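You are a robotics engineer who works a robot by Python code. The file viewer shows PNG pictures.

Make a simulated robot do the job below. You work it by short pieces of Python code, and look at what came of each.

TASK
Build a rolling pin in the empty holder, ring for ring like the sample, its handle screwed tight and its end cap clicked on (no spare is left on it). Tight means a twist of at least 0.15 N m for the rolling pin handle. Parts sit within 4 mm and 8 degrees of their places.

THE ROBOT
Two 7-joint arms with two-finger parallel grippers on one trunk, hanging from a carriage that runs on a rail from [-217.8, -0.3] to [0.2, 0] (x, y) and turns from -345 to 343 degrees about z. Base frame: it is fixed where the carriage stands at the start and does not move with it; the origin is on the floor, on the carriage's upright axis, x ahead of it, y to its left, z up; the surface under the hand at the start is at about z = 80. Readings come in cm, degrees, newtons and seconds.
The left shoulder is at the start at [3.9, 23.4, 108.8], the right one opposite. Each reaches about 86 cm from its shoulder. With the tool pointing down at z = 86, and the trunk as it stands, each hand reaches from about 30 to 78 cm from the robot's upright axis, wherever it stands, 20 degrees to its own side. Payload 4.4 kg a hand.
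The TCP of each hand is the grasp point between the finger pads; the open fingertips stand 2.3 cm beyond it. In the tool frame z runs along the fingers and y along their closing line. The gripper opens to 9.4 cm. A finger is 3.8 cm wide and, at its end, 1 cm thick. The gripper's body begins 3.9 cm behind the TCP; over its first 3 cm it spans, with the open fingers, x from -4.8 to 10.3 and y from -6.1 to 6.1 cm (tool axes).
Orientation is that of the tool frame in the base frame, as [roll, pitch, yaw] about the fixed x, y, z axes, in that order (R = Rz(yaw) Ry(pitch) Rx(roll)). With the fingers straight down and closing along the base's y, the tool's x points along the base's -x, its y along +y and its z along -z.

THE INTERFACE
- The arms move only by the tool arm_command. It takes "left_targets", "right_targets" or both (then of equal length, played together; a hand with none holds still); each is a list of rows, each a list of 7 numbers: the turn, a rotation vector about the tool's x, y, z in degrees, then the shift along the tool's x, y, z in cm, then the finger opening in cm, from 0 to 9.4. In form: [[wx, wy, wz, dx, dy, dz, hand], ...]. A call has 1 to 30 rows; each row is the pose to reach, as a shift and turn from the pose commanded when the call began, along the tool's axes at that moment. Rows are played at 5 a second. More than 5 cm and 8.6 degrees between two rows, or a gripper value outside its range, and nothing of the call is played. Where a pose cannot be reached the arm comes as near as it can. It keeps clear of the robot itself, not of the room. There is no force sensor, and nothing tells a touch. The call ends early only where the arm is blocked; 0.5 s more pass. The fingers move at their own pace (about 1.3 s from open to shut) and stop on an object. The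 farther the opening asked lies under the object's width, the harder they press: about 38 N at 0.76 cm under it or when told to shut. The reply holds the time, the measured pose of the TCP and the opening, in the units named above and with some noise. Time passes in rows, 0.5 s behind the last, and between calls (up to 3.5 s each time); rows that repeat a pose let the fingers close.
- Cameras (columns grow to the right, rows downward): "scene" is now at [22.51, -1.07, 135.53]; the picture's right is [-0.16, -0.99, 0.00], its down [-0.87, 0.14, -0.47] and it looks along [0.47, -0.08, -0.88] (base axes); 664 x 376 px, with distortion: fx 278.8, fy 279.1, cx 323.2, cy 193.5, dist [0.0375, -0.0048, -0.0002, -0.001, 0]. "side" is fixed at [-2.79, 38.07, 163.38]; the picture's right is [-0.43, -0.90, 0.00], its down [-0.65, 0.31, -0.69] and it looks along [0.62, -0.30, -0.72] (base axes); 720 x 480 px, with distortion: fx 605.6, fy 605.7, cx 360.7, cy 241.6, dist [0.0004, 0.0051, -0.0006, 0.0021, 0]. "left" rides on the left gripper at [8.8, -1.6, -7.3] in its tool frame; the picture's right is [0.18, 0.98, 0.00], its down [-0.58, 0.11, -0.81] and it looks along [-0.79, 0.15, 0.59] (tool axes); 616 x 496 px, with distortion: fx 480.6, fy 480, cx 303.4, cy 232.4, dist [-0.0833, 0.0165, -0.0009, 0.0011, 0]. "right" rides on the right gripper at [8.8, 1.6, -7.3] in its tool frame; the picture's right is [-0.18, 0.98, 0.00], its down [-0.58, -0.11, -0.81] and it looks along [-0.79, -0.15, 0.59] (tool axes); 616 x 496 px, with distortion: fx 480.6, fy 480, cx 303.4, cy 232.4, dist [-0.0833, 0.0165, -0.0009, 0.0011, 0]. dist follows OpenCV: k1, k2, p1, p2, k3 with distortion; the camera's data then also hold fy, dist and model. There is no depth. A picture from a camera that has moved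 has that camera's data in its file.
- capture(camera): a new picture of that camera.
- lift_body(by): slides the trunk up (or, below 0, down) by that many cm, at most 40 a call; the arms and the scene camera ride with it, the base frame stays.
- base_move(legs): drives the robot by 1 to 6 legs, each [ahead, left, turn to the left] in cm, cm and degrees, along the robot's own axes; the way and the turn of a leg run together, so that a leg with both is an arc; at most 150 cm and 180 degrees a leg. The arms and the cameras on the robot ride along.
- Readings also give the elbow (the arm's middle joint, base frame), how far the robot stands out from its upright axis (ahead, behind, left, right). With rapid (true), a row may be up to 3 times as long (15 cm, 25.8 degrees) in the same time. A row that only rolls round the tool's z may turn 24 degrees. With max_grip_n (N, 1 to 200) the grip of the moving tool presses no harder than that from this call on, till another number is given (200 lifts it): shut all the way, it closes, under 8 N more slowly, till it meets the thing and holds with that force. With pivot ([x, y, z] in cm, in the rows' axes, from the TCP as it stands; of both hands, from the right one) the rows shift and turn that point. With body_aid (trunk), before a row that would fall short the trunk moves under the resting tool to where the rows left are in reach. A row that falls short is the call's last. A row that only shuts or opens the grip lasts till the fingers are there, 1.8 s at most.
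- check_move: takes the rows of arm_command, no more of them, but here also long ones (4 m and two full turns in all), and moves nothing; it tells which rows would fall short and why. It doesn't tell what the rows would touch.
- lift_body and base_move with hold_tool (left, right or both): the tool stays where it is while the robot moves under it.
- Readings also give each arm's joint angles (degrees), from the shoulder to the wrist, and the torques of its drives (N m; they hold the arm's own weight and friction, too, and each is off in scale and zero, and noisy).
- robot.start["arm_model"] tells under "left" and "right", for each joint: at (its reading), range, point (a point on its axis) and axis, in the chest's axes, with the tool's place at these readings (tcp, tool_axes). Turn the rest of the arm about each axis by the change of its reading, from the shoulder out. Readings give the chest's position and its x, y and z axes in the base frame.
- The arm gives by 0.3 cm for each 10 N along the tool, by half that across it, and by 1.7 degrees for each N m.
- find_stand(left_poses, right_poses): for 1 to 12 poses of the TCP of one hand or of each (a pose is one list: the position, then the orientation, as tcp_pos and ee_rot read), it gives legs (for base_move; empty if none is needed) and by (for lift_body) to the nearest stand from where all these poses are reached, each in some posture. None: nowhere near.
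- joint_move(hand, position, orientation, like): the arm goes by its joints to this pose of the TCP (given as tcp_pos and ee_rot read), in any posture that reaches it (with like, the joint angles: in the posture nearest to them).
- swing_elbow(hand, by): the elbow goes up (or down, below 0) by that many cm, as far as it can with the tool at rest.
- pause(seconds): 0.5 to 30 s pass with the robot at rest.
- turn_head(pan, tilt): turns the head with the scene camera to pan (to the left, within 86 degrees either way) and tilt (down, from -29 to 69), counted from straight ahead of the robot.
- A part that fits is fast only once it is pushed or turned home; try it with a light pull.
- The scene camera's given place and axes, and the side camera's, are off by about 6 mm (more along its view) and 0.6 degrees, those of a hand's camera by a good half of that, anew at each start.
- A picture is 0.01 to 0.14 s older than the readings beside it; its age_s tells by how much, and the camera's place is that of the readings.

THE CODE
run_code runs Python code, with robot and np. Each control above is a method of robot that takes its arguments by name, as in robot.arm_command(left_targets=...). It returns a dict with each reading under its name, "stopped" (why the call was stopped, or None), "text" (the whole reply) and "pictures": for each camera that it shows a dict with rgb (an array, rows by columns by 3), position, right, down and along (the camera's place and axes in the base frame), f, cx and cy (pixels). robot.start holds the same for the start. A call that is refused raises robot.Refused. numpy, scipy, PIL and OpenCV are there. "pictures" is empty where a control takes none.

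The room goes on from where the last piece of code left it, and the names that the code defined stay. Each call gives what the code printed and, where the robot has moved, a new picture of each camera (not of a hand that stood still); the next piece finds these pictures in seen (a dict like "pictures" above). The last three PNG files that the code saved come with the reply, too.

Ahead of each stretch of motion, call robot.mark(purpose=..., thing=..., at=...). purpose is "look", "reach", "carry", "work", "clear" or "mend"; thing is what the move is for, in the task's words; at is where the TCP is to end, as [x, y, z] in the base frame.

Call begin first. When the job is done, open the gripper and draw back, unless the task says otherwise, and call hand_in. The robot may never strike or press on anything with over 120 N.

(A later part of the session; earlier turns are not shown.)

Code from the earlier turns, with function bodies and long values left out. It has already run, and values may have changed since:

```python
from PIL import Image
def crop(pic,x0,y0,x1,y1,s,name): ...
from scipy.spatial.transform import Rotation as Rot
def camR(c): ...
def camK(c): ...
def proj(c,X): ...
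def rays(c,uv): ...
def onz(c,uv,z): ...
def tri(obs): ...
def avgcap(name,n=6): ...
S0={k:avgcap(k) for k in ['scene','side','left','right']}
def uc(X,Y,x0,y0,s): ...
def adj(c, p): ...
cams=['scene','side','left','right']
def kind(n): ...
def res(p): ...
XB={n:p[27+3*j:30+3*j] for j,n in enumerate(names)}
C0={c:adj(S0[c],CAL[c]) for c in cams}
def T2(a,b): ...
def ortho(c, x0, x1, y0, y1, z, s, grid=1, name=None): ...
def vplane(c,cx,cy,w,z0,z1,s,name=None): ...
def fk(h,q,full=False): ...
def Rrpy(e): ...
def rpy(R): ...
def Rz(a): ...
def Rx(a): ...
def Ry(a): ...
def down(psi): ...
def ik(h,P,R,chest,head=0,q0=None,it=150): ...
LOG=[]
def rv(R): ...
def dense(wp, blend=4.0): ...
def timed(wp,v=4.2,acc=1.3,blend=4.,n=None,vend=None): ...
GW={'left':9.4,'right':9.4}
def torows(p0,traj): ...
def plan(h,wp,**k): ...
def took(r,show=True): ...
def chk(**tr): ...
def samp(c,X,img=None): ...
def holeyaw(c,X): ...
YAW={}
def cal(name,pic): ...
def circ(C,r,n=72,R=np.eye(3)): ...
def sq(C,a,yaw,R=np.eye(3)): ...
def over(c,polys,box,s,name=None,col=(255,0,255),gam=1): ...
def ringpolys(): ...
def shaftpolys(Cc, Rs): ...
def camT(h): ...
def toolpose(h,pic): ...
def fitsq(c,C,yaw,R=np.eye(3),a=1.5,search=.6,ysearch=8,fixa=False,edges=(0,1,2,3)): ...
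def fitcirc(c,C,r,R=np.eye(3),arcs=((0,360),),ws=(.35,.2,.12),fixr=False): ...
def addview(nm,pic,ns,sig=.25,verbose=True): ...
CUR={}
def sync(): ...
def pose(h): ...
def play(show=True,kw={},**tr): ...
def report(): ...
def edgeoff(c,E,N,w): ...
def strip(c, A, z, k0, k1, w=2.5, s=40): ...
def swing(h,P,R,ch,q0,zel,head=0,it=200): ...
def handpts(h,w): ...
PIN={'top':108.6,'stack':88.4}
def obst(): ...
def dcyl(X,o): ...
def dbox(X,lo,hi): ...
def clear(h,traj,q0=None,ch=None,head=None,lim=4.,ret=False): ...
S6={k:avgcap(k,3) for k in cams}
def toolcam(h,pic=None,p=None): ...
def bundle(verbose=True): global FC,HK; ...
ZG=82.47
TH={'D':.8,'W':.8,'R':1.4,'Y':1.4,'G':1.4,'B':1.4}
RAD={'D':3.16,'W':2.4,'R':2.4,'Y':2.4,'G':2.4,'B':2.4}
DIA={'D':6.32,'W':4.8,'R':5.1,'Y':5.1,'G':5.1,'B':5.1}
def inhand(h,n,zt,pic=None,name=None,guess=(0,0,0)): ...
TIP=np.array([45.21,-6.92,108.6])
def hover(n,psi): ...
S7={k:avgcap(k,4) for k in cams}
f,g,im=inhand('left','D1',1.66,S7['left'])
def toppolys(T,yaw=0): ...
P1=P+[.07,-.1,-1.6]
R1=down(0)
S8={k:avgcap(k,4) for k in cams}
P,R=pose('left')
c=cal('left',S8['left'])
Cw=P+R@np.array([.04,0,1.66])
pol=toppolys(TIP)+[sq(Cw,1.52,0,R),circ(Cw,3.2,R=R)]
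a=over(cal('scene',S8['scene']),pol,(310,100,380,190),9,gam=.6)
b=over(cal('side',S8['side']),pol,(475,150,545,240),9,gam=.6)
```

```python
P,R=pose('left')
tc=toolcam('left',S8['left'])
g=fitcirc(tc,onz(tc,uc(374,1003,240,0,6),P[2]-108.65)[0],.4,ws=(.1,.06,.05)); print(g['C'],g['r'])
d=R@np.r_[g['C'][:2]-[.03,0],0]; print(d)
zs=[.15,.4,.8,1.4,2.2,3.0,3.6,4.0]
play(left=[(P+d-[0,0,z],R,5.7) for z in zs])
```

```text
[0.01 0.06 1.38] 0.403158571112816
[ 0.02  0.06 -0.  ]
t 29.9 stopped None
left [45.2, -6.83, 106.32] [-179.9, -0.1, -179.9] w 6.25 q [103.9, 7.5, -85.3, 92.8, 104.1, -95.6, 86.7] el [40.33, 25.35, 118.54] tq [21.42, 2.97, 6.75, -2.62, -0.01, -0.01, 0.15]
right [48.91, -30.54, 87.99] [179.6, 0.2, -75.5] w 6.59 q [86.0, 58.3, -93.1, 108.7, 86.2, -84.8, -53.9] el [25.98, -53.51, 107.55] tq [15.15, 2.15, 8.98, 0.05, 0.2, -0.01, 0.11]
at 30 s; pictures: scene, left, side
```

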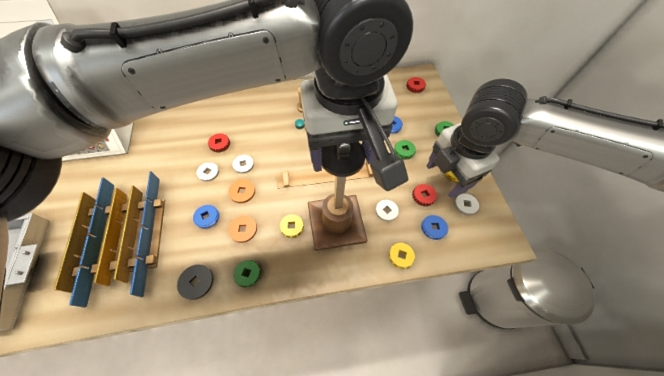

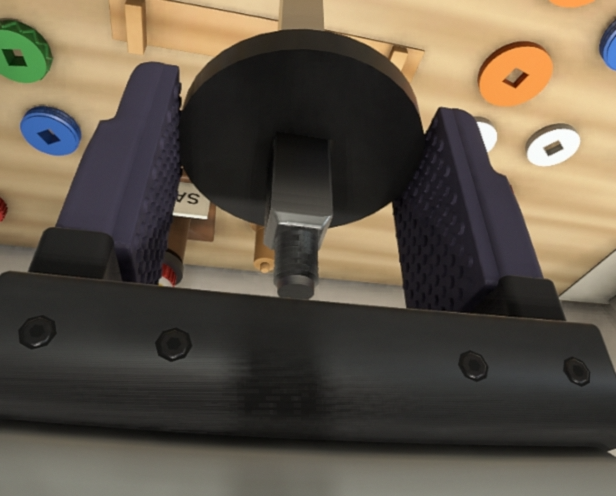

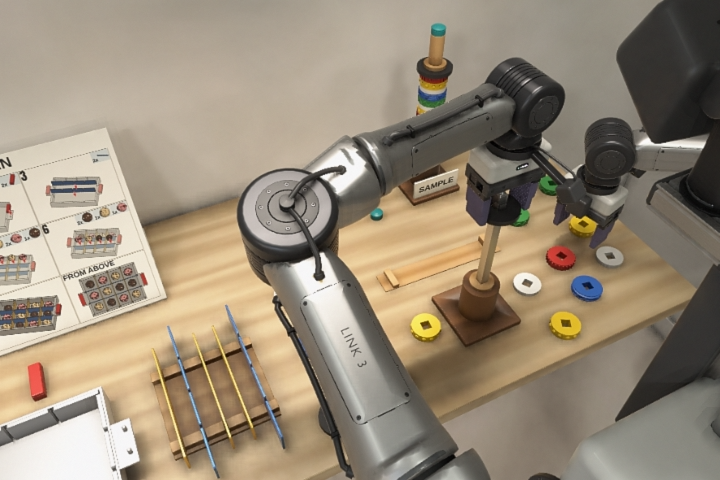

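```python
report(); sync()
S9={k:avgcap(k,4) for k in cams}
P,R=pose('left'); c=cal('left',S9['left'])
a=over(c,toppolys(TIP),(250,120,350,310),6,gam=.6); b=over(c,[],(250,120,350,310),6,gam=.6)
Image.fromarray(np.hstack([a,b])).save('a.png')
addview('right',S7['right'],['R2','W3'],.5)
addview('left',S7['left'],['O1','W2','G2','B2'],.35)
bundle(1)
for S in (S0,S6,S7,S8,S9): print(S['scene']['position'])
print([ (l['chest position']) for l in LOG])
```

```text
left at [ 45.35  -6.93 106.27] [-179.89   -0.07 -179.93] off [0.04 0.11 0.24] [-0.01 -0.07 -0.04]
right at [ 49.02 -30.43  87.88] [179.65   0.06 -75.43] off [-0.   -0.    0.01] [0.   0.   0.01]
right R2 [ 0.09 -0.08  0.  ] {'yaw': 13.976, 'a': 1.505, 'rms': 0.005}
right W3 [ 0.13 -0.2   0.  ] {'yaw': 28.872, 'a': 1.478, 'rms': 0.011}
left O1 [0.12 0.05 0.  ] {'yaw': -15.675, 'a': 1.499, 'rms': 0.009}
left W2 [0.12 0.06 0.  ] {'yaw': -36.903, 'a': 1.458, 'rms': 0.01}
left G2 [0.28 0.03 0.  ] {'yaw': 6.745, 'a': 1.504, 'rms': 0.009}
left B2 [0.3  0.05 0.  ] {'yaw': 30.207, 'a': 1.489, 'rms': 0.009}
cost 25.6 dof 121 heights [81.43 80.81 80.78] [0.06 0.07 0.07] finger [1.91 0.1  2.26] H [45.24 -6.96 87.81]
scene [ 0.06  0.14 -0.19 -0.39 -0.4   0.2 ] [0.13 0.13 0.08 0.15 0.15 0.11]
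side [ 0.03 -0.08 -0.17  0.13  0.01  0.21] [0.1  0.11 0.08 0.2  0.19 0.21]
left [ 0.    0.12  0.07  0.13  0.02 -0.23] [0.1  0.1  0.07 0.03 0.05 0.06]
right [-0.01  0.15 -0.02 -0.45 -0.13 -0.09] [0.11 0.12 0.09 0.03 0.05 0.06]
[[ 0.02  0.01  0.   -0.01 -0.   -0.03]
 [-0.01 -0.01 -0.02  0.    0.    0.01]
 [-0.03  0.04  0.01 -0.04 -0.03 -0.03]
 [ 0.02 -0.07  0.02  0.05  0.   -0.  ]
 [-0.02 -0.03  0.01  0.04 -0.    0.01]
 [ 0.12  0.03  0.03 -0.02  0.07  0.01]
 [-0.06  0.07 -0.   -0.06 -0.05 -0.  ]
 [ 0.04 -0.03 -0.    0.03  0.04 -0.01]
 [-0.07  0.03 -0.08 -0.   -0.04 -0.04]]
[ 22.51  -1.07 135.53]
[ 22.51  -1.07 135.41]
[ 22.51  -1.07 135.69]
[ 22.51  -1.07 135.69]
[ 22.51  -1.07 135.92]
[[-0.19, 0.01, 108.86], [-0.12, 0.03, 108.85], [-0.12, 0.0, 108.9], [-0.11, 0.0, 108.92], [-0.11, 0.01, 108.92], [-0.27, 0.08, 108.92], [-0.23, 0.08, 108.92], [-0.13, 0.08, 108.56], [-0.13, 0.08, 108.56], [-0.24, 0.07, 108.89], [-0.25, 0.08, 108.89], [-0.15, 0.03, 109.28]]
at 30 s; pictures: a.png
```

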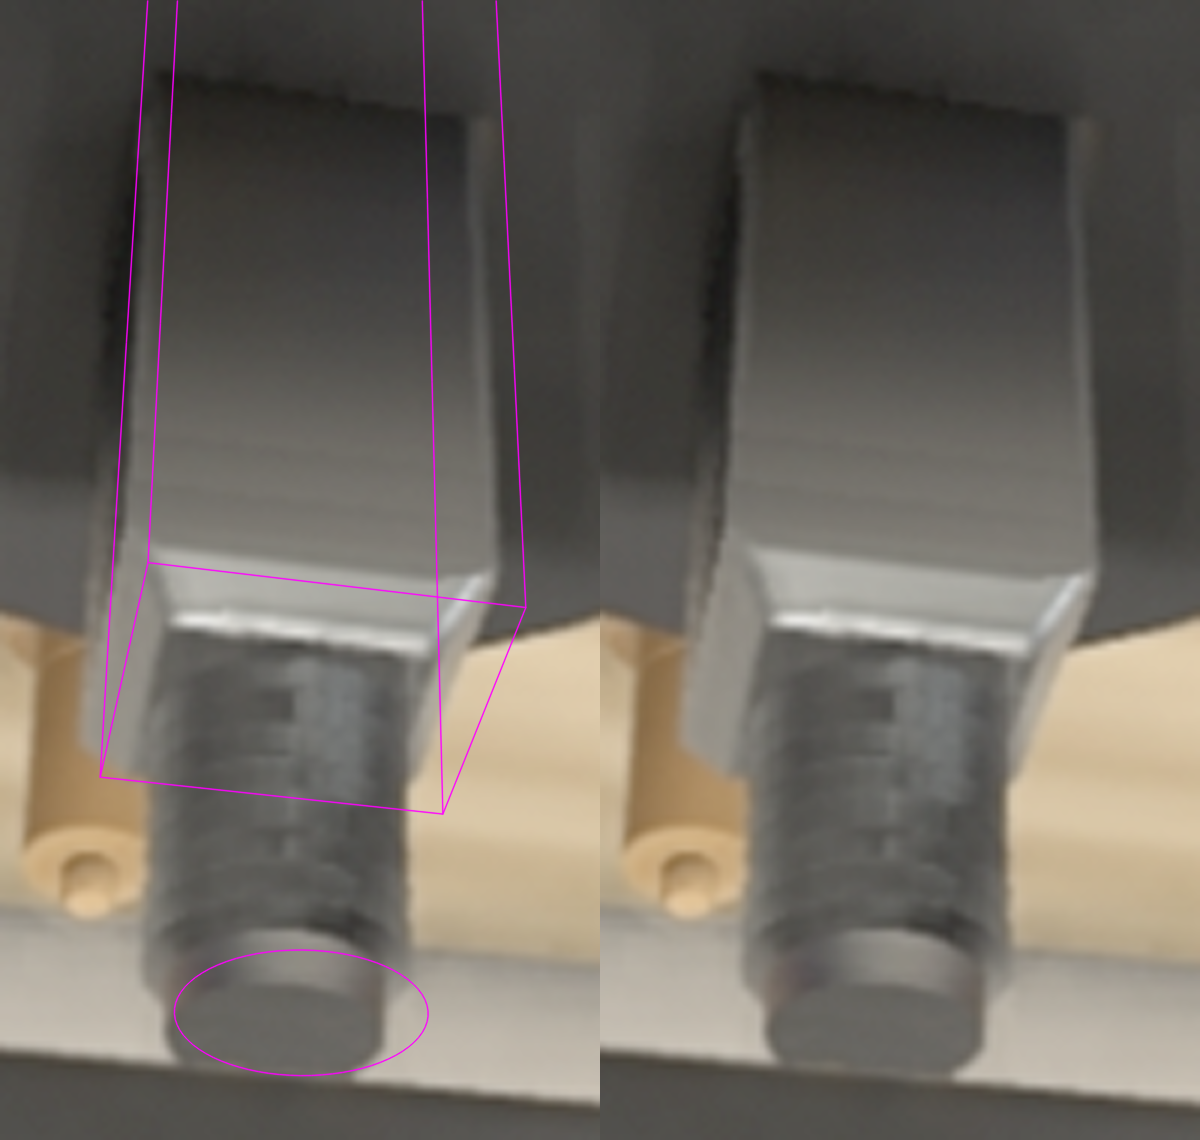

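```python
OPEN={'D':7.6,'W':6.2,'R':6.5,'Y':6.5,'G':6.5,'B':6.5}
def SHUT(n): return DIA[n[0]]-.6
def release(h,n,k):
    P,R=pose(h); robot.mark(purpose='clear',thing='ring %d, let slide down the shaft'%k,at=P.tolist())
    play(False,**{h:[(P,R,OPEN[n[0]])]})
    PIN['stack']+=TH[n[0]]
def depart(h,n,psi,mid=None):
    P,R=pose(h); Ph,Rh=hover(n,psi); w=GW[h]
    up=np.r_[P[:2],112.5]; d=Ph[:2]-P[:2]; L=np.linalg.norm(d); d/=L
    m=np.r_[P[:2]+d*min(L,max(11,L*.5)),112.] if mid is None else np.array(mid,float)
    fr=.45 if L>16 else .8
    Rm=R@Rot.from_rotvec(np.radians(rv(R.T@Rh))*fr).as_matrix()
    return plan(h,[(up,R,w),(m,Rm,OPEN[n[0]]),(Ph,Rh,OPEN[n[0]])],blend=[2.5,7],v=4.4,acc=1.5,vend=1.0)
def see_ring(h,n,name=None):
    pic=avgcap(h,3); c=cal(h,pic); P,R=toolpose(h,pic); CUR[h]=(P,R)
    f=fitsq(c,XB[n],YAW[n],a=1.52); 
    print('ring',n,f['C'],'moved',(f['C']-XB[n])[:2],'yaw %.1f a %.3f rms %.3f'%(f['yaw'],f['a'],f['rms']))
    assert np.linalg.norm(f['C']-XB[n])<.55 and f['rms']<.04 and abs(f['yaw']-YAW[n])<5
    if name: over(c,[sq(f['C'],f['a'],f['yaw']),circ(f['C'],RAD[n[0]])],(170,0,450,270),3,name,gam=.7)
    return f
GRIP={}
def grab(h,n,f):
    P,R=pose(h); psi=rpy(R)[2]-180; psi=f['yaw']+90*np.round((psi-f['yaw'])/90)
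    Rg=down(psi); Pg=np.r_[f['C'][:2],ZG if TH[n[0]]<1 else ZG+.1]; w=OPEN[n[0]]
    t=plan(h,[(Pg+[0,0,2.4],Rg,w),(Pg,Rg,w)],acc=1.0,vend=.5,blend=2.)
    return t+[(Pg,Rg,w),(Pg,Rg,SHUT(n))]
release('left','D1',1)
f=see_ring('right','R2')
tr=grab('right','R2',f); tl=depart('left','W1',7.2)
clear('left',tl);clear('right',tr)
robot.mark(purpose='reach',thing='red ring (ring 2); left hand on to the white ring',at=tr[-1][0].tolist())
r=play(left=tl,right=tr)
```

```text
ring R2 [ 48.34 -27.5   81.43] moved [ 0.04 -0.05] yaw 13.9 a 1.508 rms 0.005
left 13 rows; near: {('fing', 'shaft'): (1.7, 2), ('body', 'shaft'): (2.6, 0)} | ik err 0.0 margin 13 end q [ 87.  25. -94.  79.  89. -84.  62.] el [ 39.07  36.41 107.41]
right 8 rows; near: {('fing', 'table'): (0.3, 7)} | ik err 0.0 margin 31 end q [ 81.  55. -96. 109.  81. -80. -48.] el [ 27.77 -52.09 105.17]
t 33.7 stopped None
left [60.31, 11.81, 87.85] [-179.9, -0.1, -172.9] w 6.18 q [87.9, 25.1, -93.9, 79.6, 89.2, -85.0, 61.7] el [38.71, 36.41, 107.04] tq [25.51, 0.8, 6.96, -0.61, -0.06, 0.03, 0.14]
right [48.35, -27.62, 82.69] [-179.8, 0.0, -76.4] w 5.02 q [82.7, 54.7, -96.3, 109.6, 81.6, -79.9, -47.8] el [27.8, -51.91, 104.93] tq [15.07, 2.24, 8.84, 0.24, 0.3, 0.05, 0.04]
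at 34 s; pictures: scene, right, left, side
```

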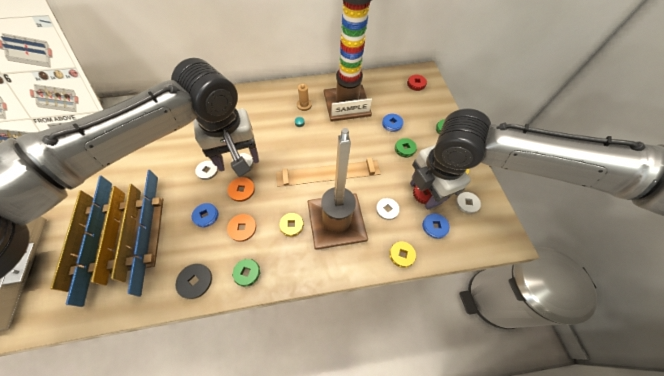

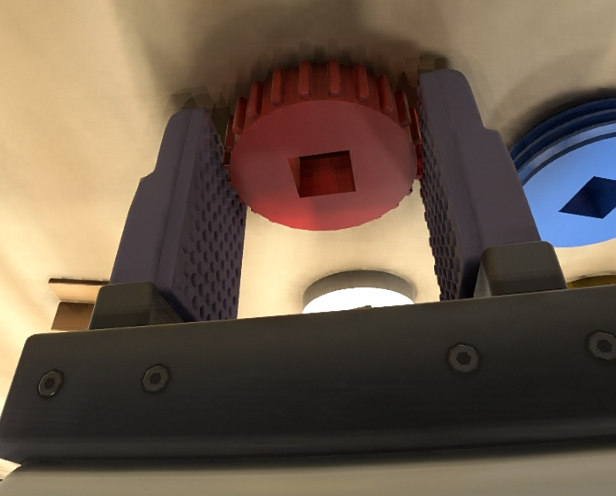

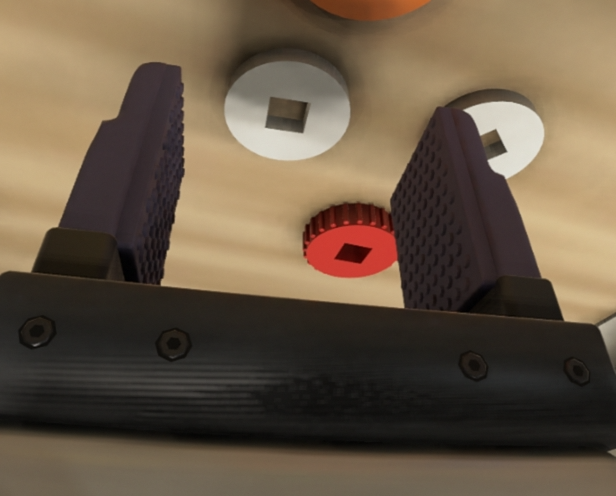

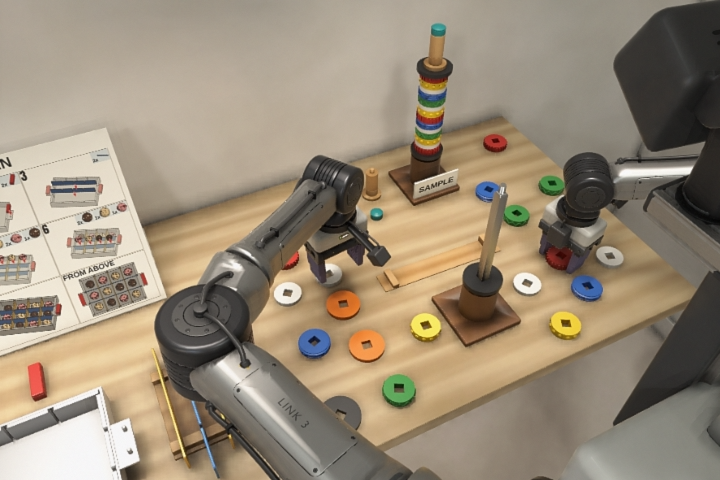

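```python
print('wall foot',onz(C0['scene'],[[556,328],[590,372]],0))
def shaft_lat(c,T,k0,k1,yaw=0,w=.3):
    n=np.cross(T-c['position'],[0,0,1.]); n/=np.linalg.norm(n); M=Rz(yaw)
    cor=np.array([[1,1,0],[-1,1,0],[-1,-1,0],[1,-1,0]])@M.T*.685
    u=(T+cor-c['position'])[:,:2]; ang=(u@n[:2])/np.linalg.norm(u,axis=1); ks=np.linspace(k0,k1,14); o=[]
    for j in (ang.argmax(),ang.argmin()):
        d,m=edgeoff(c,T+cor[j]-ks[:,None]*np.array([0,0,1.]),np.tile(n,(14,1)),w); o.append(np.median(d))
    return n,np.mean(o),o[0]-o[1]
TOP0=[]
def shaft_check(name=None):
    out=[];ims=[]
    for nm in ['scene','side']:
        c=cal(nm,avgcap(nm,3)); n,o,wd=shaft_lat(c,TIP,2.6,min(7,108.6-PIN['stack']-3.5) if PIN['stack']<101 else 3.2); out.append((round(o,2),round(wd,2)))
        ims.append(strip(c,np.r_[TIP[:2],0],np.array([0,0,1.]),82,112,4,24)[0])
    print('shaft offsets scene, side',out)
    if name: Image.fromarray(np.hstack(ims)).save(name)
    return np.hstack(ims)
def held(h,n,name=None):
    pic=avgcap(h,3); P,R=toolpose(h,pic); CUR[h]=(P,R); zt=P[2]-80.0-TH[n[0]]-.02
    f,g,im=inhand(h,n,zt,pic,name); GRIP[h]=dict(n=n,C=f['C'],yaw=f['yaw'],g=g,f=f)
    return im
TIPH={'left':np.array([45.28,-7.0,108.62]),'right':np.array([45.24,-6.96,108.6])}; SYAW={'left':0.,'right':0.}
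def place_pose(h,psi0,gap):
    G=GRIP[h]; Rt=down(psi0+SYAW[h]+G['yaw'])
    return TIPH[h]+[0,0,gap+TH[G['n'][0]]]-Rt@G['C'],Rt
def carry(h,psi0,mid=None):
    P,R=pose(h); Pt,Rt=place_pose(h,psi0,.7); w=GW[h]
    d=P[:2]-Pt[:2]; L=np.linalg.norm(d); d/=L
    m=np.r_[Pt[:2]+d*min(L,11),Pt[2]+1.6] if mid is None else np.array(mid,float)
    Rm=R@Rot.from_rotvec(np.radians(rv(R.T@Rt))*(.7 if L>13 else .3)).as_matrix()
    return plan(h,[(P+[0,0,5],R,w),(m,Rm,w),(Pt+[0,0,1.6],Rt,w),(Pt,Rt,w)],blend=[4,6,1.6],v=4.4,acc=1.4,vend=.8)
shaft_check('b.png'); held('right','R2','a.png')
print(down(90)@Rz(5)@[1,0,0],down(85)@[1,0,0])
tr=carry('right',90); clear('right',tr)
robot.mark(purpose='carry',thing='red ring (ring 2) onto the shaft',at=tr[-1][0].tolist())
r=play(right=tr)
```

```text
wall foot [[  14.51  -99.8     0.  ]
 [  -1.82 -104.08    0.  ]]
shaft offsets scene, side [(np.float64(0.02), np.float64(-0.01)), (np.float64(-0.0), np.float64(0.05))]
in hand R2 [0.02 0.01 1.23] yaw -0.0 a 1.526 rms 0.004 | circle [0.02 0.01 1.23] r 2.394 rms 0.022
[-0.09 -1.    0.  ] [-0.09 -1.    0.  ]
right 14 rows; near: {('fing', 'shaft'): (1.7, 13), ('fing', 'table'): (1.3, 0)} | ik err 0.0 margin 10 end q [ 110.   27.  -83.  103.  112. -101.  -11.] el [ 36.49 -37.6  120.91]
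t 36.9 stopped None
left [60.3, 11.82, 87.85] [-179.9, -0.1, -172.9] w 6.18 q [87.8, 25.1, -94.0, 79.7, 89.1, -84.8, 61.7] el [38.71, 36.41, 107.04] tq [24.69, 1.83, 7.28, -1.22, 0.09, -0.05, 0.12]
right [45.15, -7.06, 111.87] [-180.0, 0.4, -89.8] w 5.02 q [112.9, 27.5, -87.0, 103.5, 113.2, -97.7, -12.1] el [35.54, -37.88, 122.36] tq [16.81, 0.15, 8.45, -2.99, 0.16, 0.02, 0.13]
at 37 s; pictures: scene, right, side, b.png, a.png
```

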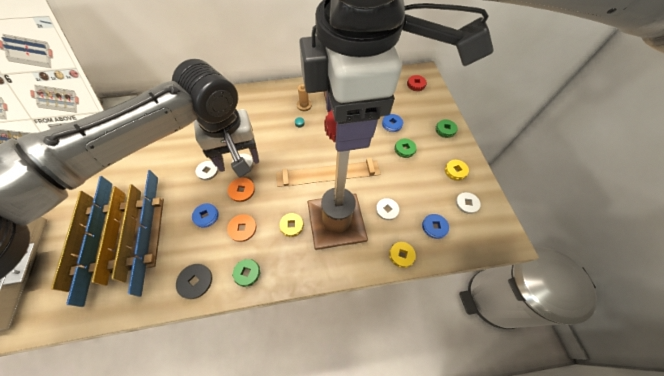

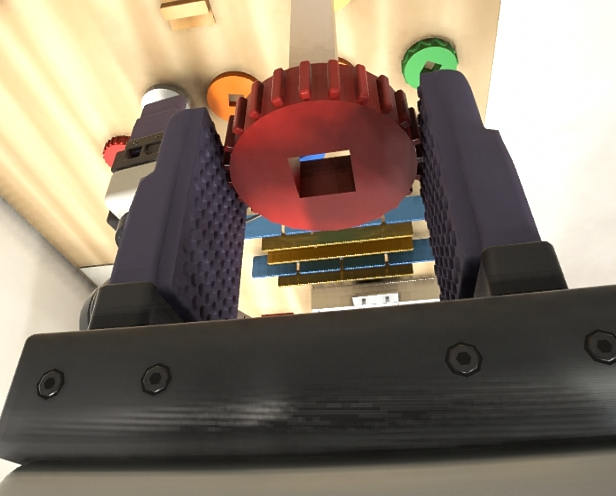

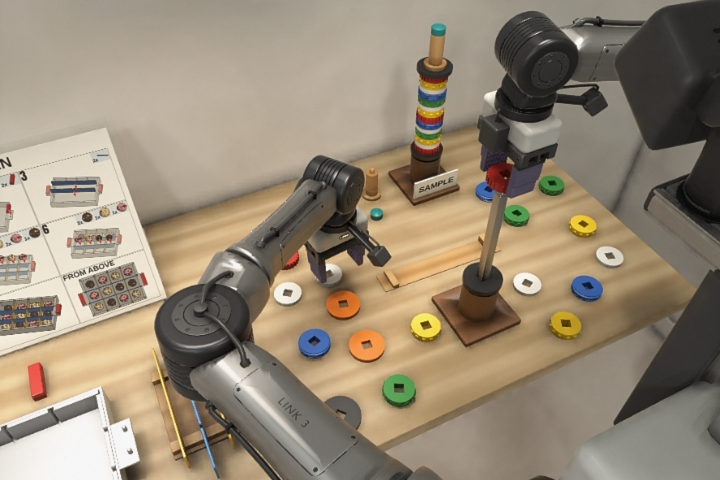

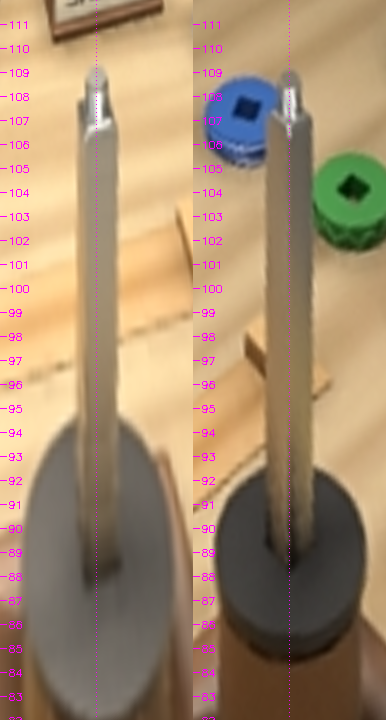

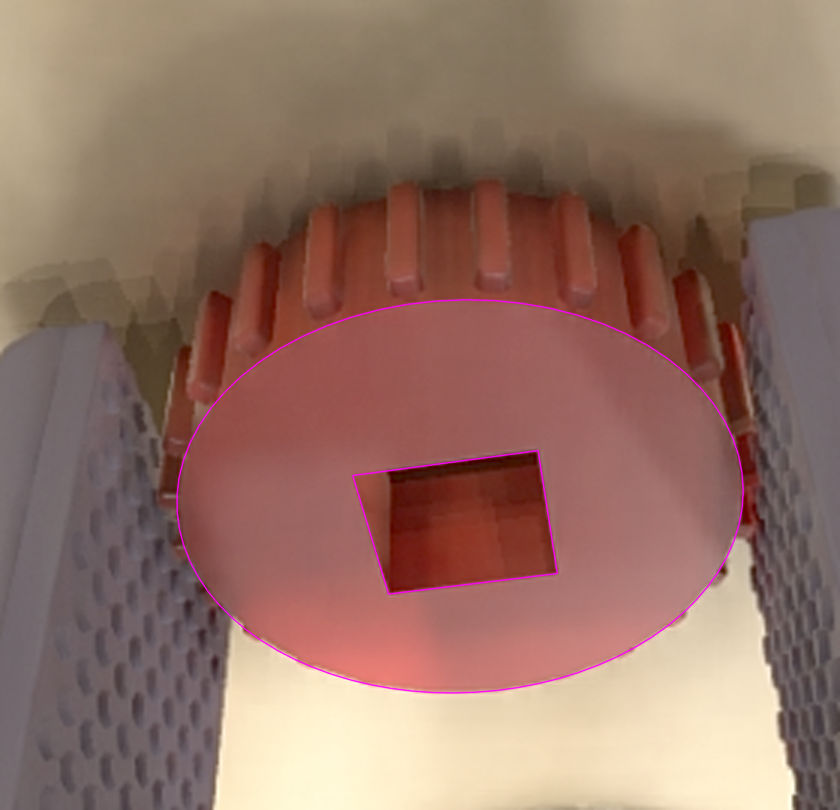

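```python
def align(h,name='a.png'):
    pic=avgcap(h,3); P,R=toolpose(h,pic); print('tracking off',P-CUR[h][0],rv(R@CUR[h][1].T)); CUR[h]=(P,R)
    G=GRIP[h]; n=G['n']; c=cal(h,pic); T=TIPH[h].copy()
    tc=toolcam(h,pic); g=fitcirc(tc,G['g']['C'],G['g']['r'],arcs=((-50,50),(130,230)),ws=(.12,.08))
    print('slip in hand',g['C']-G['g']['C'],round(g['r']-G['g']['r'],3))
    lim=proj(tc,G['C']+[RAD[n[0]]+.2,0,TH[n[0]]])[0,1]-3
    ks=np.arange(1.5,14,.05); near=R[:,0]*.7
    v=proj(c,T+near-ks[:,None]*[0,0,1.])[:,1]; v2=proj(c,T-near-ks[:,None]*[0,0,1.])[:,1]
    ims=[]
    nn=np.cross(T-c['position'],[0,0,1.]); nn/=np.linalg.norm(nn)
    tot=0
    for w in (.4,.15):
        M=Rz(SYAW[h]); cor=np.array([[1,1,0],[-1,1,0],[-1,-1,0],[1,-1,0]])@M.T*.69
        u=(T+cor-c['position'])[:,:2]; ang=(u@nn[:2])/np.linalg.norm(u,axis=1); o=[]
        for j in (ang.argmax(),ang.argmin()):
            E=T+cor[j]-ks[:,None]*[0,0,1.]; v=proj(c,E)[:,1]; E=E[(v>3)&(v<lim)]
            d,m=edgeoff(c,E,np.tile(nn,(len(E),1)),w); o.append(np.median(d))
        T=T+nn*np.mean(o); tot+=np.mean(o)
    print('shaft lateral %.3f, width diff %.3f'%(tot,o[0]-o[1]),'n',nn,'tip',T)
    Cw=P+R@G['C']; d=T-Cw; d[2]=0
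    print('hole at',Cw,'correction',d,'gap %.2f'%(Cw[2]-TH[n[0]]-T[2]))
    im=over(c,toppolys(T,SYAW[h])+[sq(Cw,1.52,G['yaw'],R)],(250,0,380,220),4,name,gam=.7)
    return T,d,o[0]-o[1],im
T,d,wd,im=align('right')
S10={k:avgcap(k,3) for k in ['scene','side','right']}
P,R=pose('right'); Cw=P+R@GRIP['right']['C']
pol=toppolys(TIP)+[sq(Cw,1.52,0,R),circ(Cw,2.4,R=R),circ(Cw-[0,0,1.4],2.4,R=R)]
a=over(cal('scene',S10['scene']),pol,(310,100,380,190),9,gam=.8); b=over(cal('side',S10['side']),pol,(475,150,545,240),9,gam=.8)
Image.fromarray(np.hstack([a,b])).save('b.png')
```

```text
tracking off [-0.18 -0.03 -0.15] [ 0.41 -0.    0.25]
slip in hand [-0.01  0.    0.  ] 0.008
shaft lateral -0.046, width diff 0.012 n [ 0.99 -0.15  0.  ] tip [ 45.19  -6.95 108.6 ]
hole at [ 45.06  -6.99 110.55] correction [0.14 0.03 0.  ] gap 0.55
at 37 s; pictures: a.png, b.png
```

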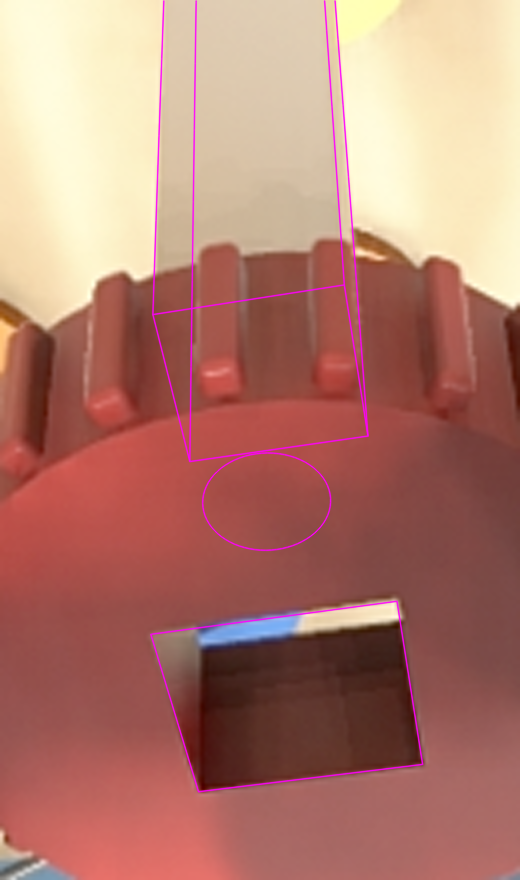

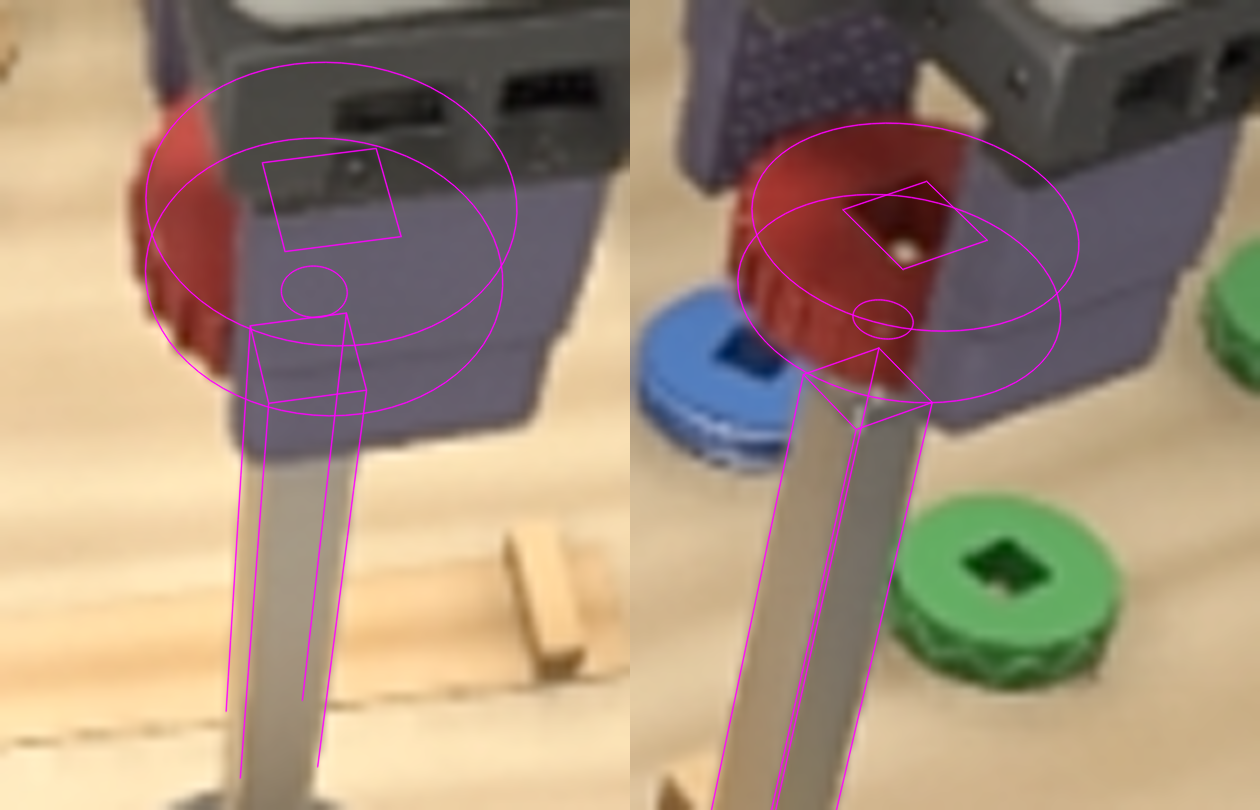

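```python
def thread(h,psi0,T):
    P,R=pose(h); G=GRIP[h]; Rt=down(psi0+SYAW[h]+G['yaw']); xy=(T-Rt@G['C'])[:2]; w=GW[h]
    gap=(P+R@G['C'])[2]-TH[G['n'][0]]-T[2]; D=P[2]-105.9
    zs=[.08*gap,.55*gap,gap+.2,gap+.75,gap+1.3,gap+1.85,gap+2.6]; z=zs[-1]
    zs+=list(z+(D-z)*np.array([.38,.72,.92,1]))
    t=[(np.r_[xy,P[2]-z],Rt,w) for z in zs]
    r=play(False,**{h:t})
    pic=avgcap(h,2); P2,R2=toolpose(h,pic); tc=toolcam(h,pic)
    g=fitcirc(tc,G['g']['C'],G['g']['r'],arcs=((-50,50),(125,150),(210,235)),ws=(.25,.12,.08))
    slip=g['C']-G['g']['C']
    print('threaded: off',P2-CUR[h][0],'slip',slip,round(g['r']-G['g']['r'],3),'w',r[h+'_width'],'tq',r[h+'_joint torques'])
    ok=abs(P2[2]-CUR[h][0][2])<.5 and np.linalg.norm(slip)<.15
    CUR[h]=(P2,R2)
    return ok,pic
ok,pic=thread('right',90,T); print(ok)
```

```text
threaded: off [-0.02 -0.07  0.1 ] slip [0.03 0.02 0.  ] 0.015 w 5.02 tq [16.99, 0.83, 8.62, -2.28, 0.19, 0.02, 0.15]
True
at 39 s; pictures: scene, right, side
```

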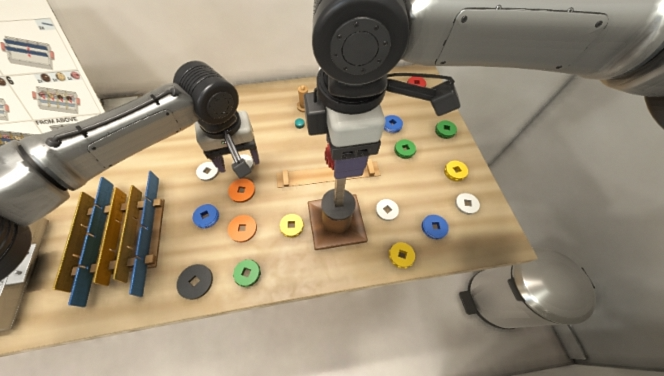

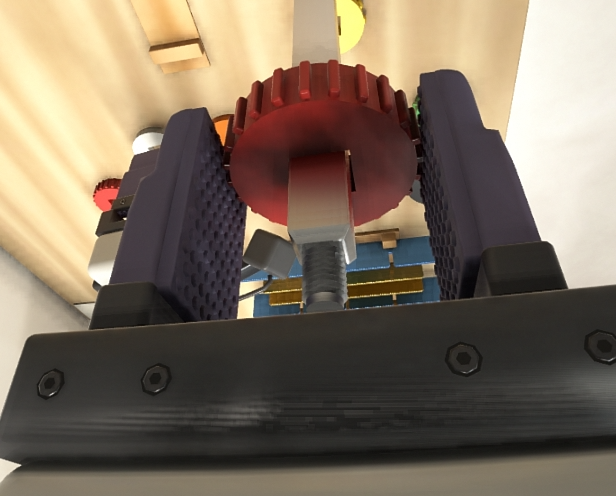

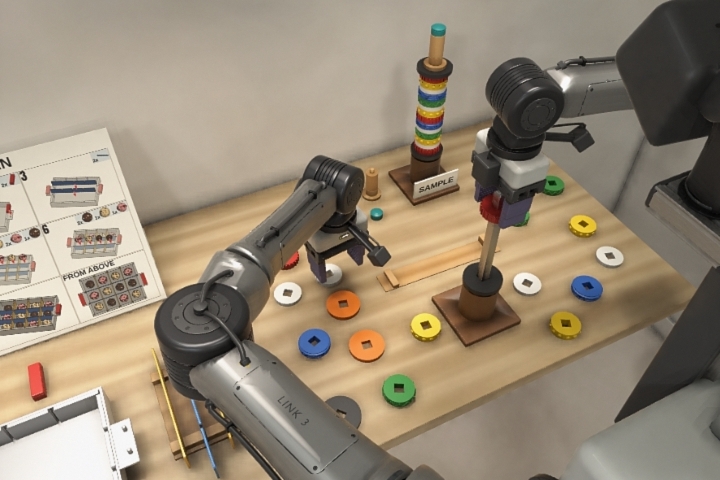

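```python
YAW.update(G2=6.6,W3=29,Y2=-29,W4=-17.5,D1=-26.5,Y1=-7.8,G1=-27.3)
over(cal('right',pic),toppolys(TIPH['right']),(270,130,380,320),5,'a.png')
release('right','R2',2)
f=see_ring('left','W1')
tl=grab('left','W1',f); tr=depart('right','G2',96.6)
clear('left',tl);clear('right',tr)
robot.mark(purpose='reach',thing='white ring (ring 3); right hand on to the green ring',at=tl[-1][0].tolist())
r=play(left=tl,right=tr)
```

```text
ring W1 [63.46 12.29 80.81] moved [0.01 0.  ] yaw 7.1 a 1.515 rms 0.008
left 8 rows; near: {('fing', 'table'): (0.2, 7)} | ik err 0.0 margin 31 end q [ 83.  21. -95.  68.  87. -80.  55.] el [ 39.58  33.89 104.35]
right 14 rows; near: {('fing', 'shaft'): (1.9, 2), ('body', 'shaft'): (2.3, 0)} | ik err 0.0 margin 14 end q [ 89.  42. -97.  79.  91. -83. -60.] el [ 33.58 -46.43 108.33]
t 43.6 stopped None
left [63.34, 12.05, 82.73] [179.8, 0.4, -172.5] w 4.67 q [83.0, 21.1, -94.9, 69.0, 86.1, -80.7, 56.1] el [39.83, 33.92, 104.34] tq [26.6, 1.67, 6.24, -0.62, 0.03, 0.01, 0.12]
right [61.22, -29.94, 88.25] [-179.7, -0.3, -83.2] w 6.52 q [89.2, 42.9, -96.1, 79.5, 90.2, -83.2, -60.2] el [33.25, -46.87, 108.14] tq [19.51, 0.87, 8.9, -0.54, 0.05, 0.04, 0.19]
at 44 s; pictures: scene, right, left, side, a.png
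```

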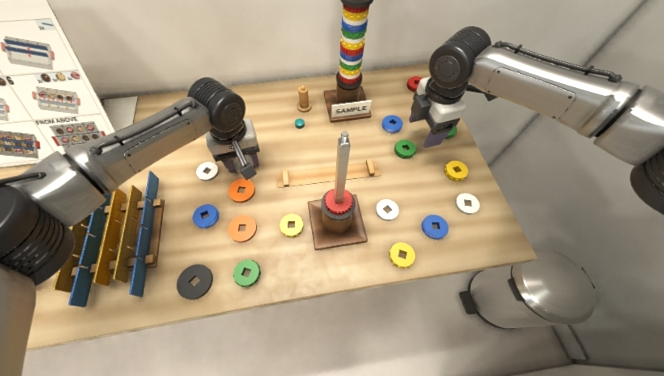

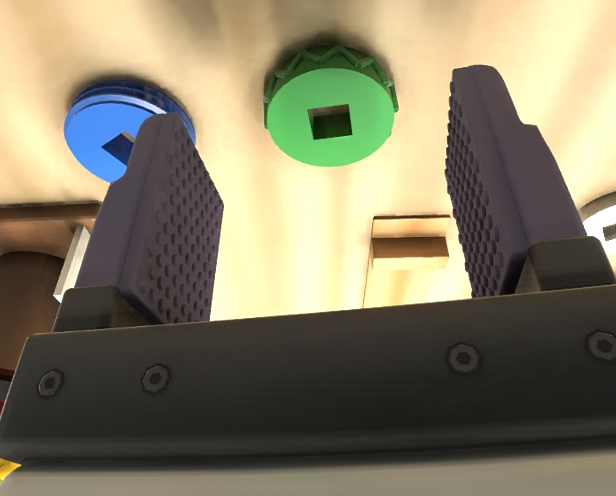

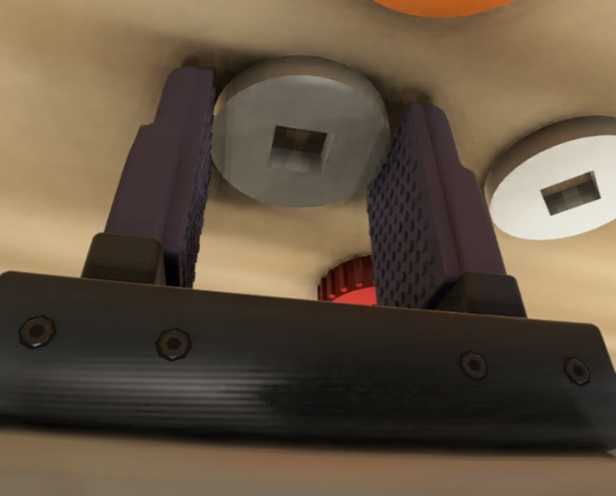

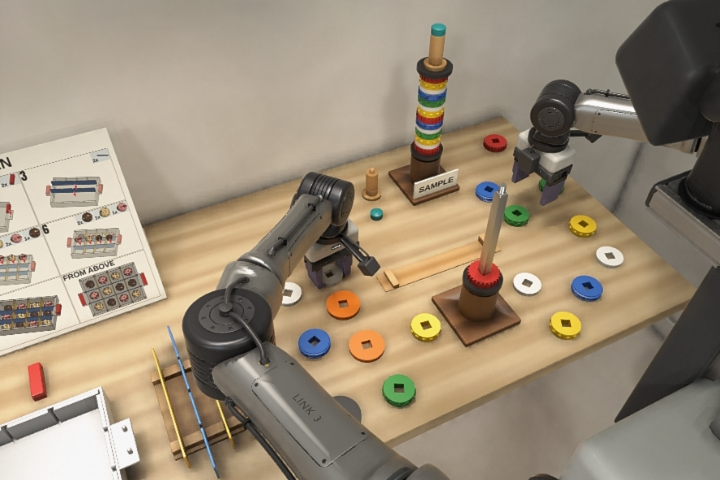

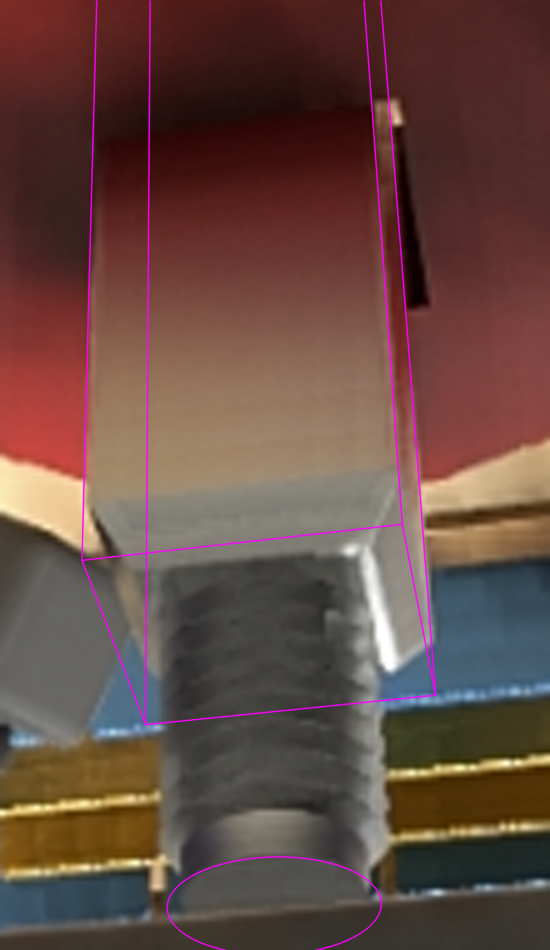

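```python
def hs(ims,name):
    H_=max(x.shape[0] for x in ims); Image.fromarray(np.hstack([np.pad(x,((0,H_-x.shape[0]),(0,0),(0,0))) for x in ims])).save(name)
COL={'D':'dark','W':'white','R':'red','Y':'yellow','G':'green','B':'blue'}
def do_carry(h,n,k,psi0,mid=None):
    a=shaft_check(); b=held(h,n); hs([a,b],'a.png'); G=GRIP[h]
    assert G['f']['rms']<.03 and abs(G['yaw'])<6 and np.linalg.norm(G['C']-G['g']['C'])<.08
    t=carry(h,psi0,mid); clear(h,t)
    robot.mark(purpose='carry',thing='%s ring (ring %d) onto the shaft'%(COL[n[0]],k),at=[*t[-1][0][:2],105.9])
    play(**{h:t})
do_carry('left','W1',3,0)
```

```text
shaft offsets scene, side [(np.float64(0.01), np.float64(0.01)), (np.float64(-0.01), np.float64(0.05))]
in hand W1 [ 0.13 -0.1   1.92] yaw 0.6 a 1.352 rms 0.026 | circle [ 0.05 -0.01  1.92] r 2.400 rms 0.017
Traceback (most recent call last):
  File "code40", line 11, in <module>
    do_carry('left','W1',3,0)
    ~~~~~~~~^^^^^^^^^^^^^^^^^
  File "code40", line 7, in do_carry
    assert G['f']['rms']<.03 and abs(G['yaw'])<6 and np.linalg.norm(G['C']-G['g']['C'])<.08
           ^^^^^^^^^^^^^^^^^^^^^^^^^^^^^^^^^^^^^^^^^^^^^^^^^^^^^^^^^^^^^^^^^^^^^^^^^^^^^^^^
AssertionError
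at 44 s; pictures: a.png
```

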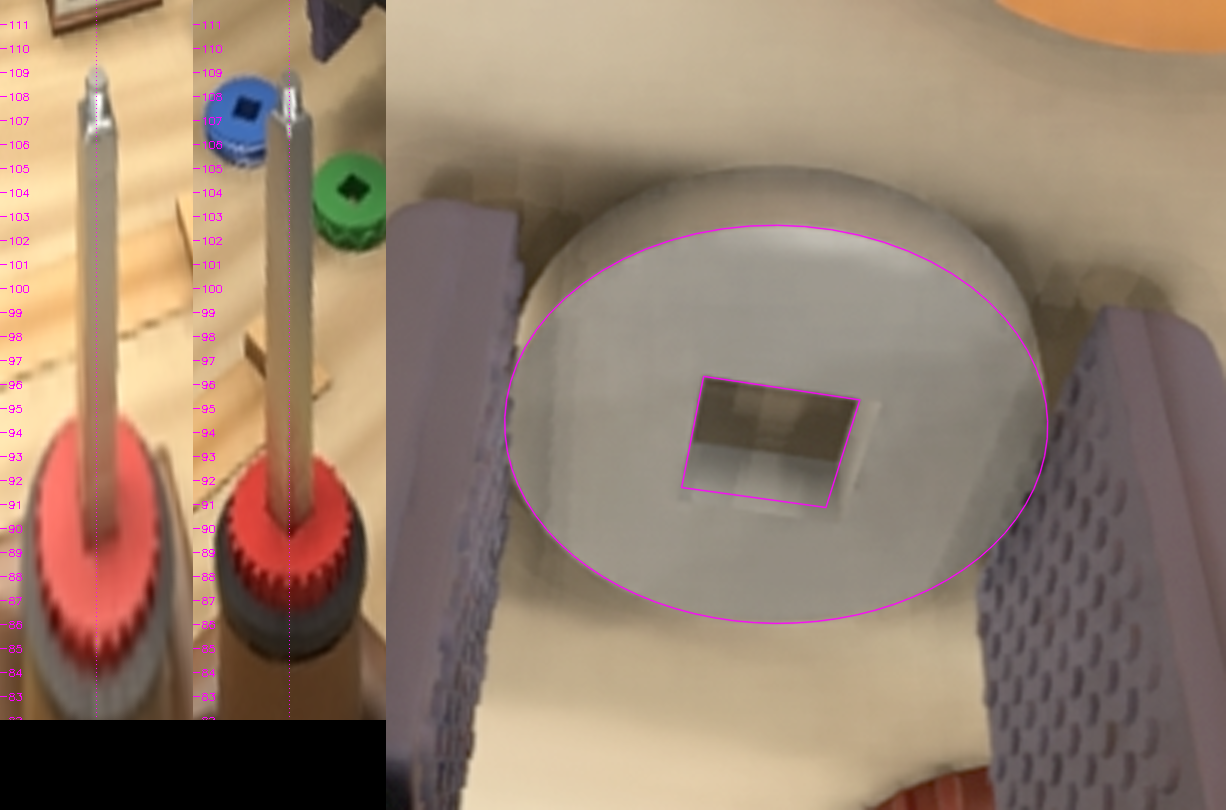

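```python
def inhand(h,n,zt,pic=None,name=None,guess=(0,0,0)):
    pic=avgcap(h,3) if pic is None else pic; tc=toolcam(h,pic)
    f=fitsq(tc,[0,0,zt],0,search=.4,a=1.52)
    f=fitsq(tc,f['C'],f['yaw'],search=.1,ysearch=0,a=1.525,fixa=True,edges=(0,3) if h=='left' else (0,1))
    g=fitcirc(tc,f['C'],RAD[n[0]]+(.04 if n[0]=='D' else 0),arcs=((-50,50),(130,230)),ws=(.15,.1,.08))
    print('in hand',n,f['C'],'yaw %.1f a %.3f rms %.3f'%(f['yaw'],f['a'],f['rms']),'| circle',g['C'],'r %.3f rms %.3f'%(g['r'],g['rms']))
    im=over(tc,[sq(f['C'],f['a'],f['yaw']),circ(g['C'],g['r'])],(170,0,450,270),2.6,name,gam=.6)
    return f,g,im
do_carry('left','W1',3,0)
```

```text
shaft offsets scene, side [(np.float64(0.01), np.float64(0.01)), (np.float64(-0.0), np.float64(0.06))]
in hand W1 [ 0.05 -0.01  1.92] yaw 0.9 a 1.525 rms 0.003 | circle [ 0.05 -0.01  1.92] r 2.400 rms 0.017
left 15 rows; near: {('fing', 'shaft'): (1.6, 14), ('fing', 'table'): (1.4, 0)} | ik err 0.0 margin 11 end q [ 108.    6.  -81.   88.  108. -101.   85.] el [ 39.35  24.37 121.14]
t 46.9 stopped None
left [45.2, -6.98, 111.99] [-179.9, 0.2, -179.1] w 4.67 q [110.8, 6.6, -84.5, 88.4, 110.3, -98.0, 85.2] el [39.05, 24.65, 122.2] tq [20.95, 3.09, 6.89, -3.35, 0.01, 0.02, 0.25]
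right [61.39, -29.83, 88.28] [-179.7, -0.3, -83.2] w 6.52 q [90.6, 42.8, -98.2, 79.4, 91.5, -82.3, -60.2] el [33.69, -46.53, 108.76] tq [19.39, 1.14, 8.76, -0.78, 0.16, 0.02, 0.12]
at 47 s; pictures: scene, left, side, a.png
```

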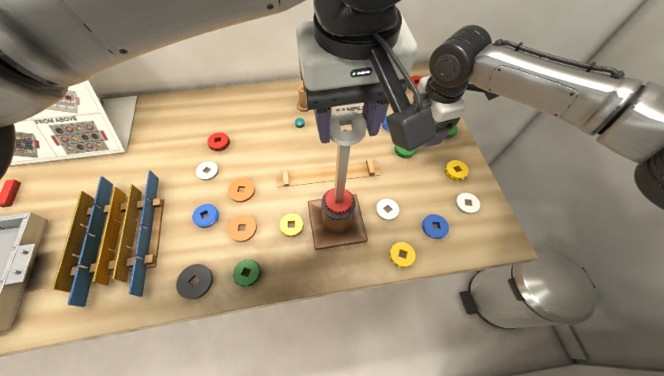

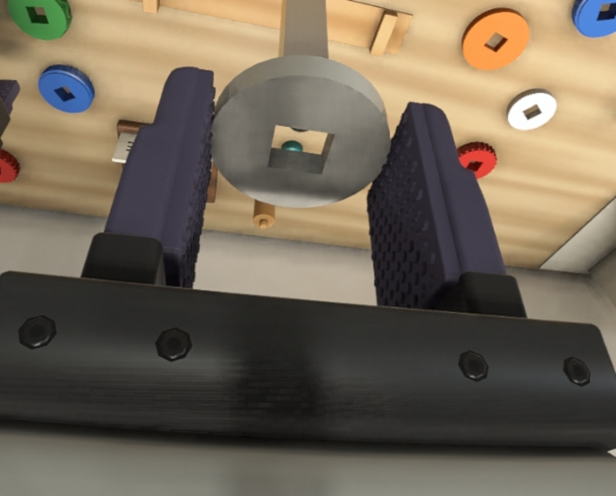

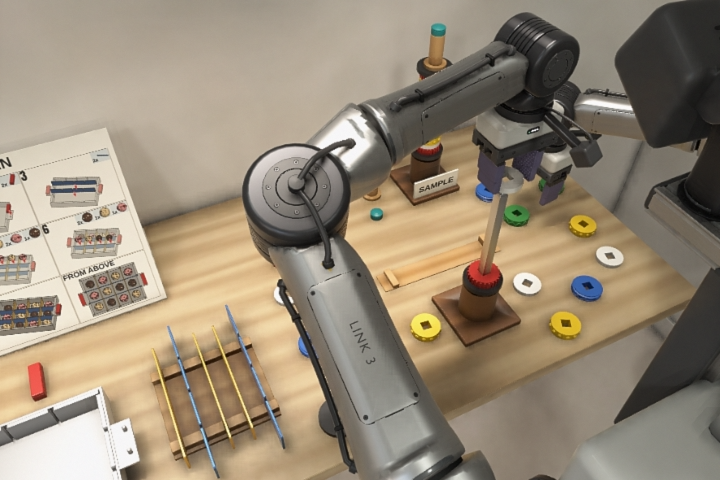

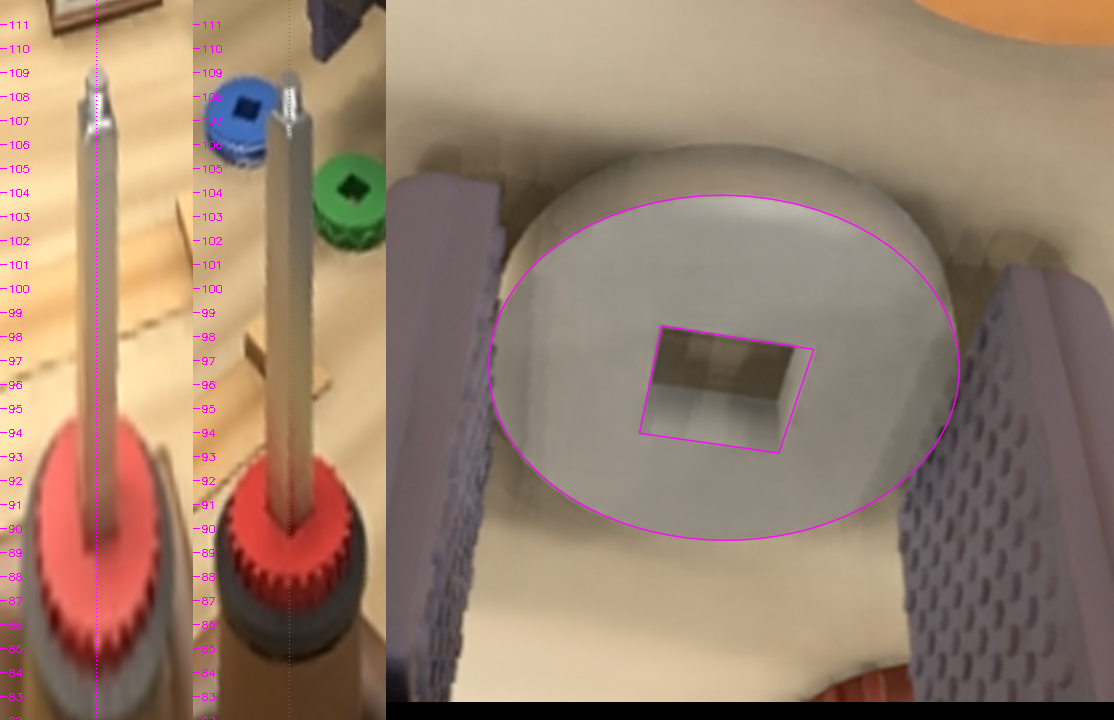

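```python
def do_thread(h,psi0):
    T,d,wd,im=align(h,None)
    if np.linalg.norm(d)>.5 or abs(wd)>.1 or np.linalg.norm(T-TIPH[h])>.25:
        Image.fromarray(im).save('a.png'); raise RuntimeError('check alignment')
    ok,pic=thread(h,psi0,T); print('ok',ok)
    hs([im,over(cal(h,pic),toppolys(TIPH[h],SYAW[h]),(250,110,380,330),4)],'a.png')
    return ok
ok=do_thread('left',0)
```

```text
tracking off [-0.11  0.07 -0.09] [-0.02 -0.21  0.06]
slip in hand [-0.01 -0.    0.  ] -0.002
shaft lateral -0.122, width diff 0.017 n [ 0.17 -0.98  0.  ] tip [ 45.26  -6.88 108.62]
hole at [ 45.18  -6.93 110.03] correction [0.08 0.05 0.  ] gap 0.61
threaded: off [-0.19  0.17 -0.19] slip [-0.01  0.    0.  ] -0.003 w 4.67 tq [21.27, 3.24, 7.17, -2.69, 0.16, 0.02, 0.09]
ok True
at 49 s; pictures: scene, left, side, a.png
```

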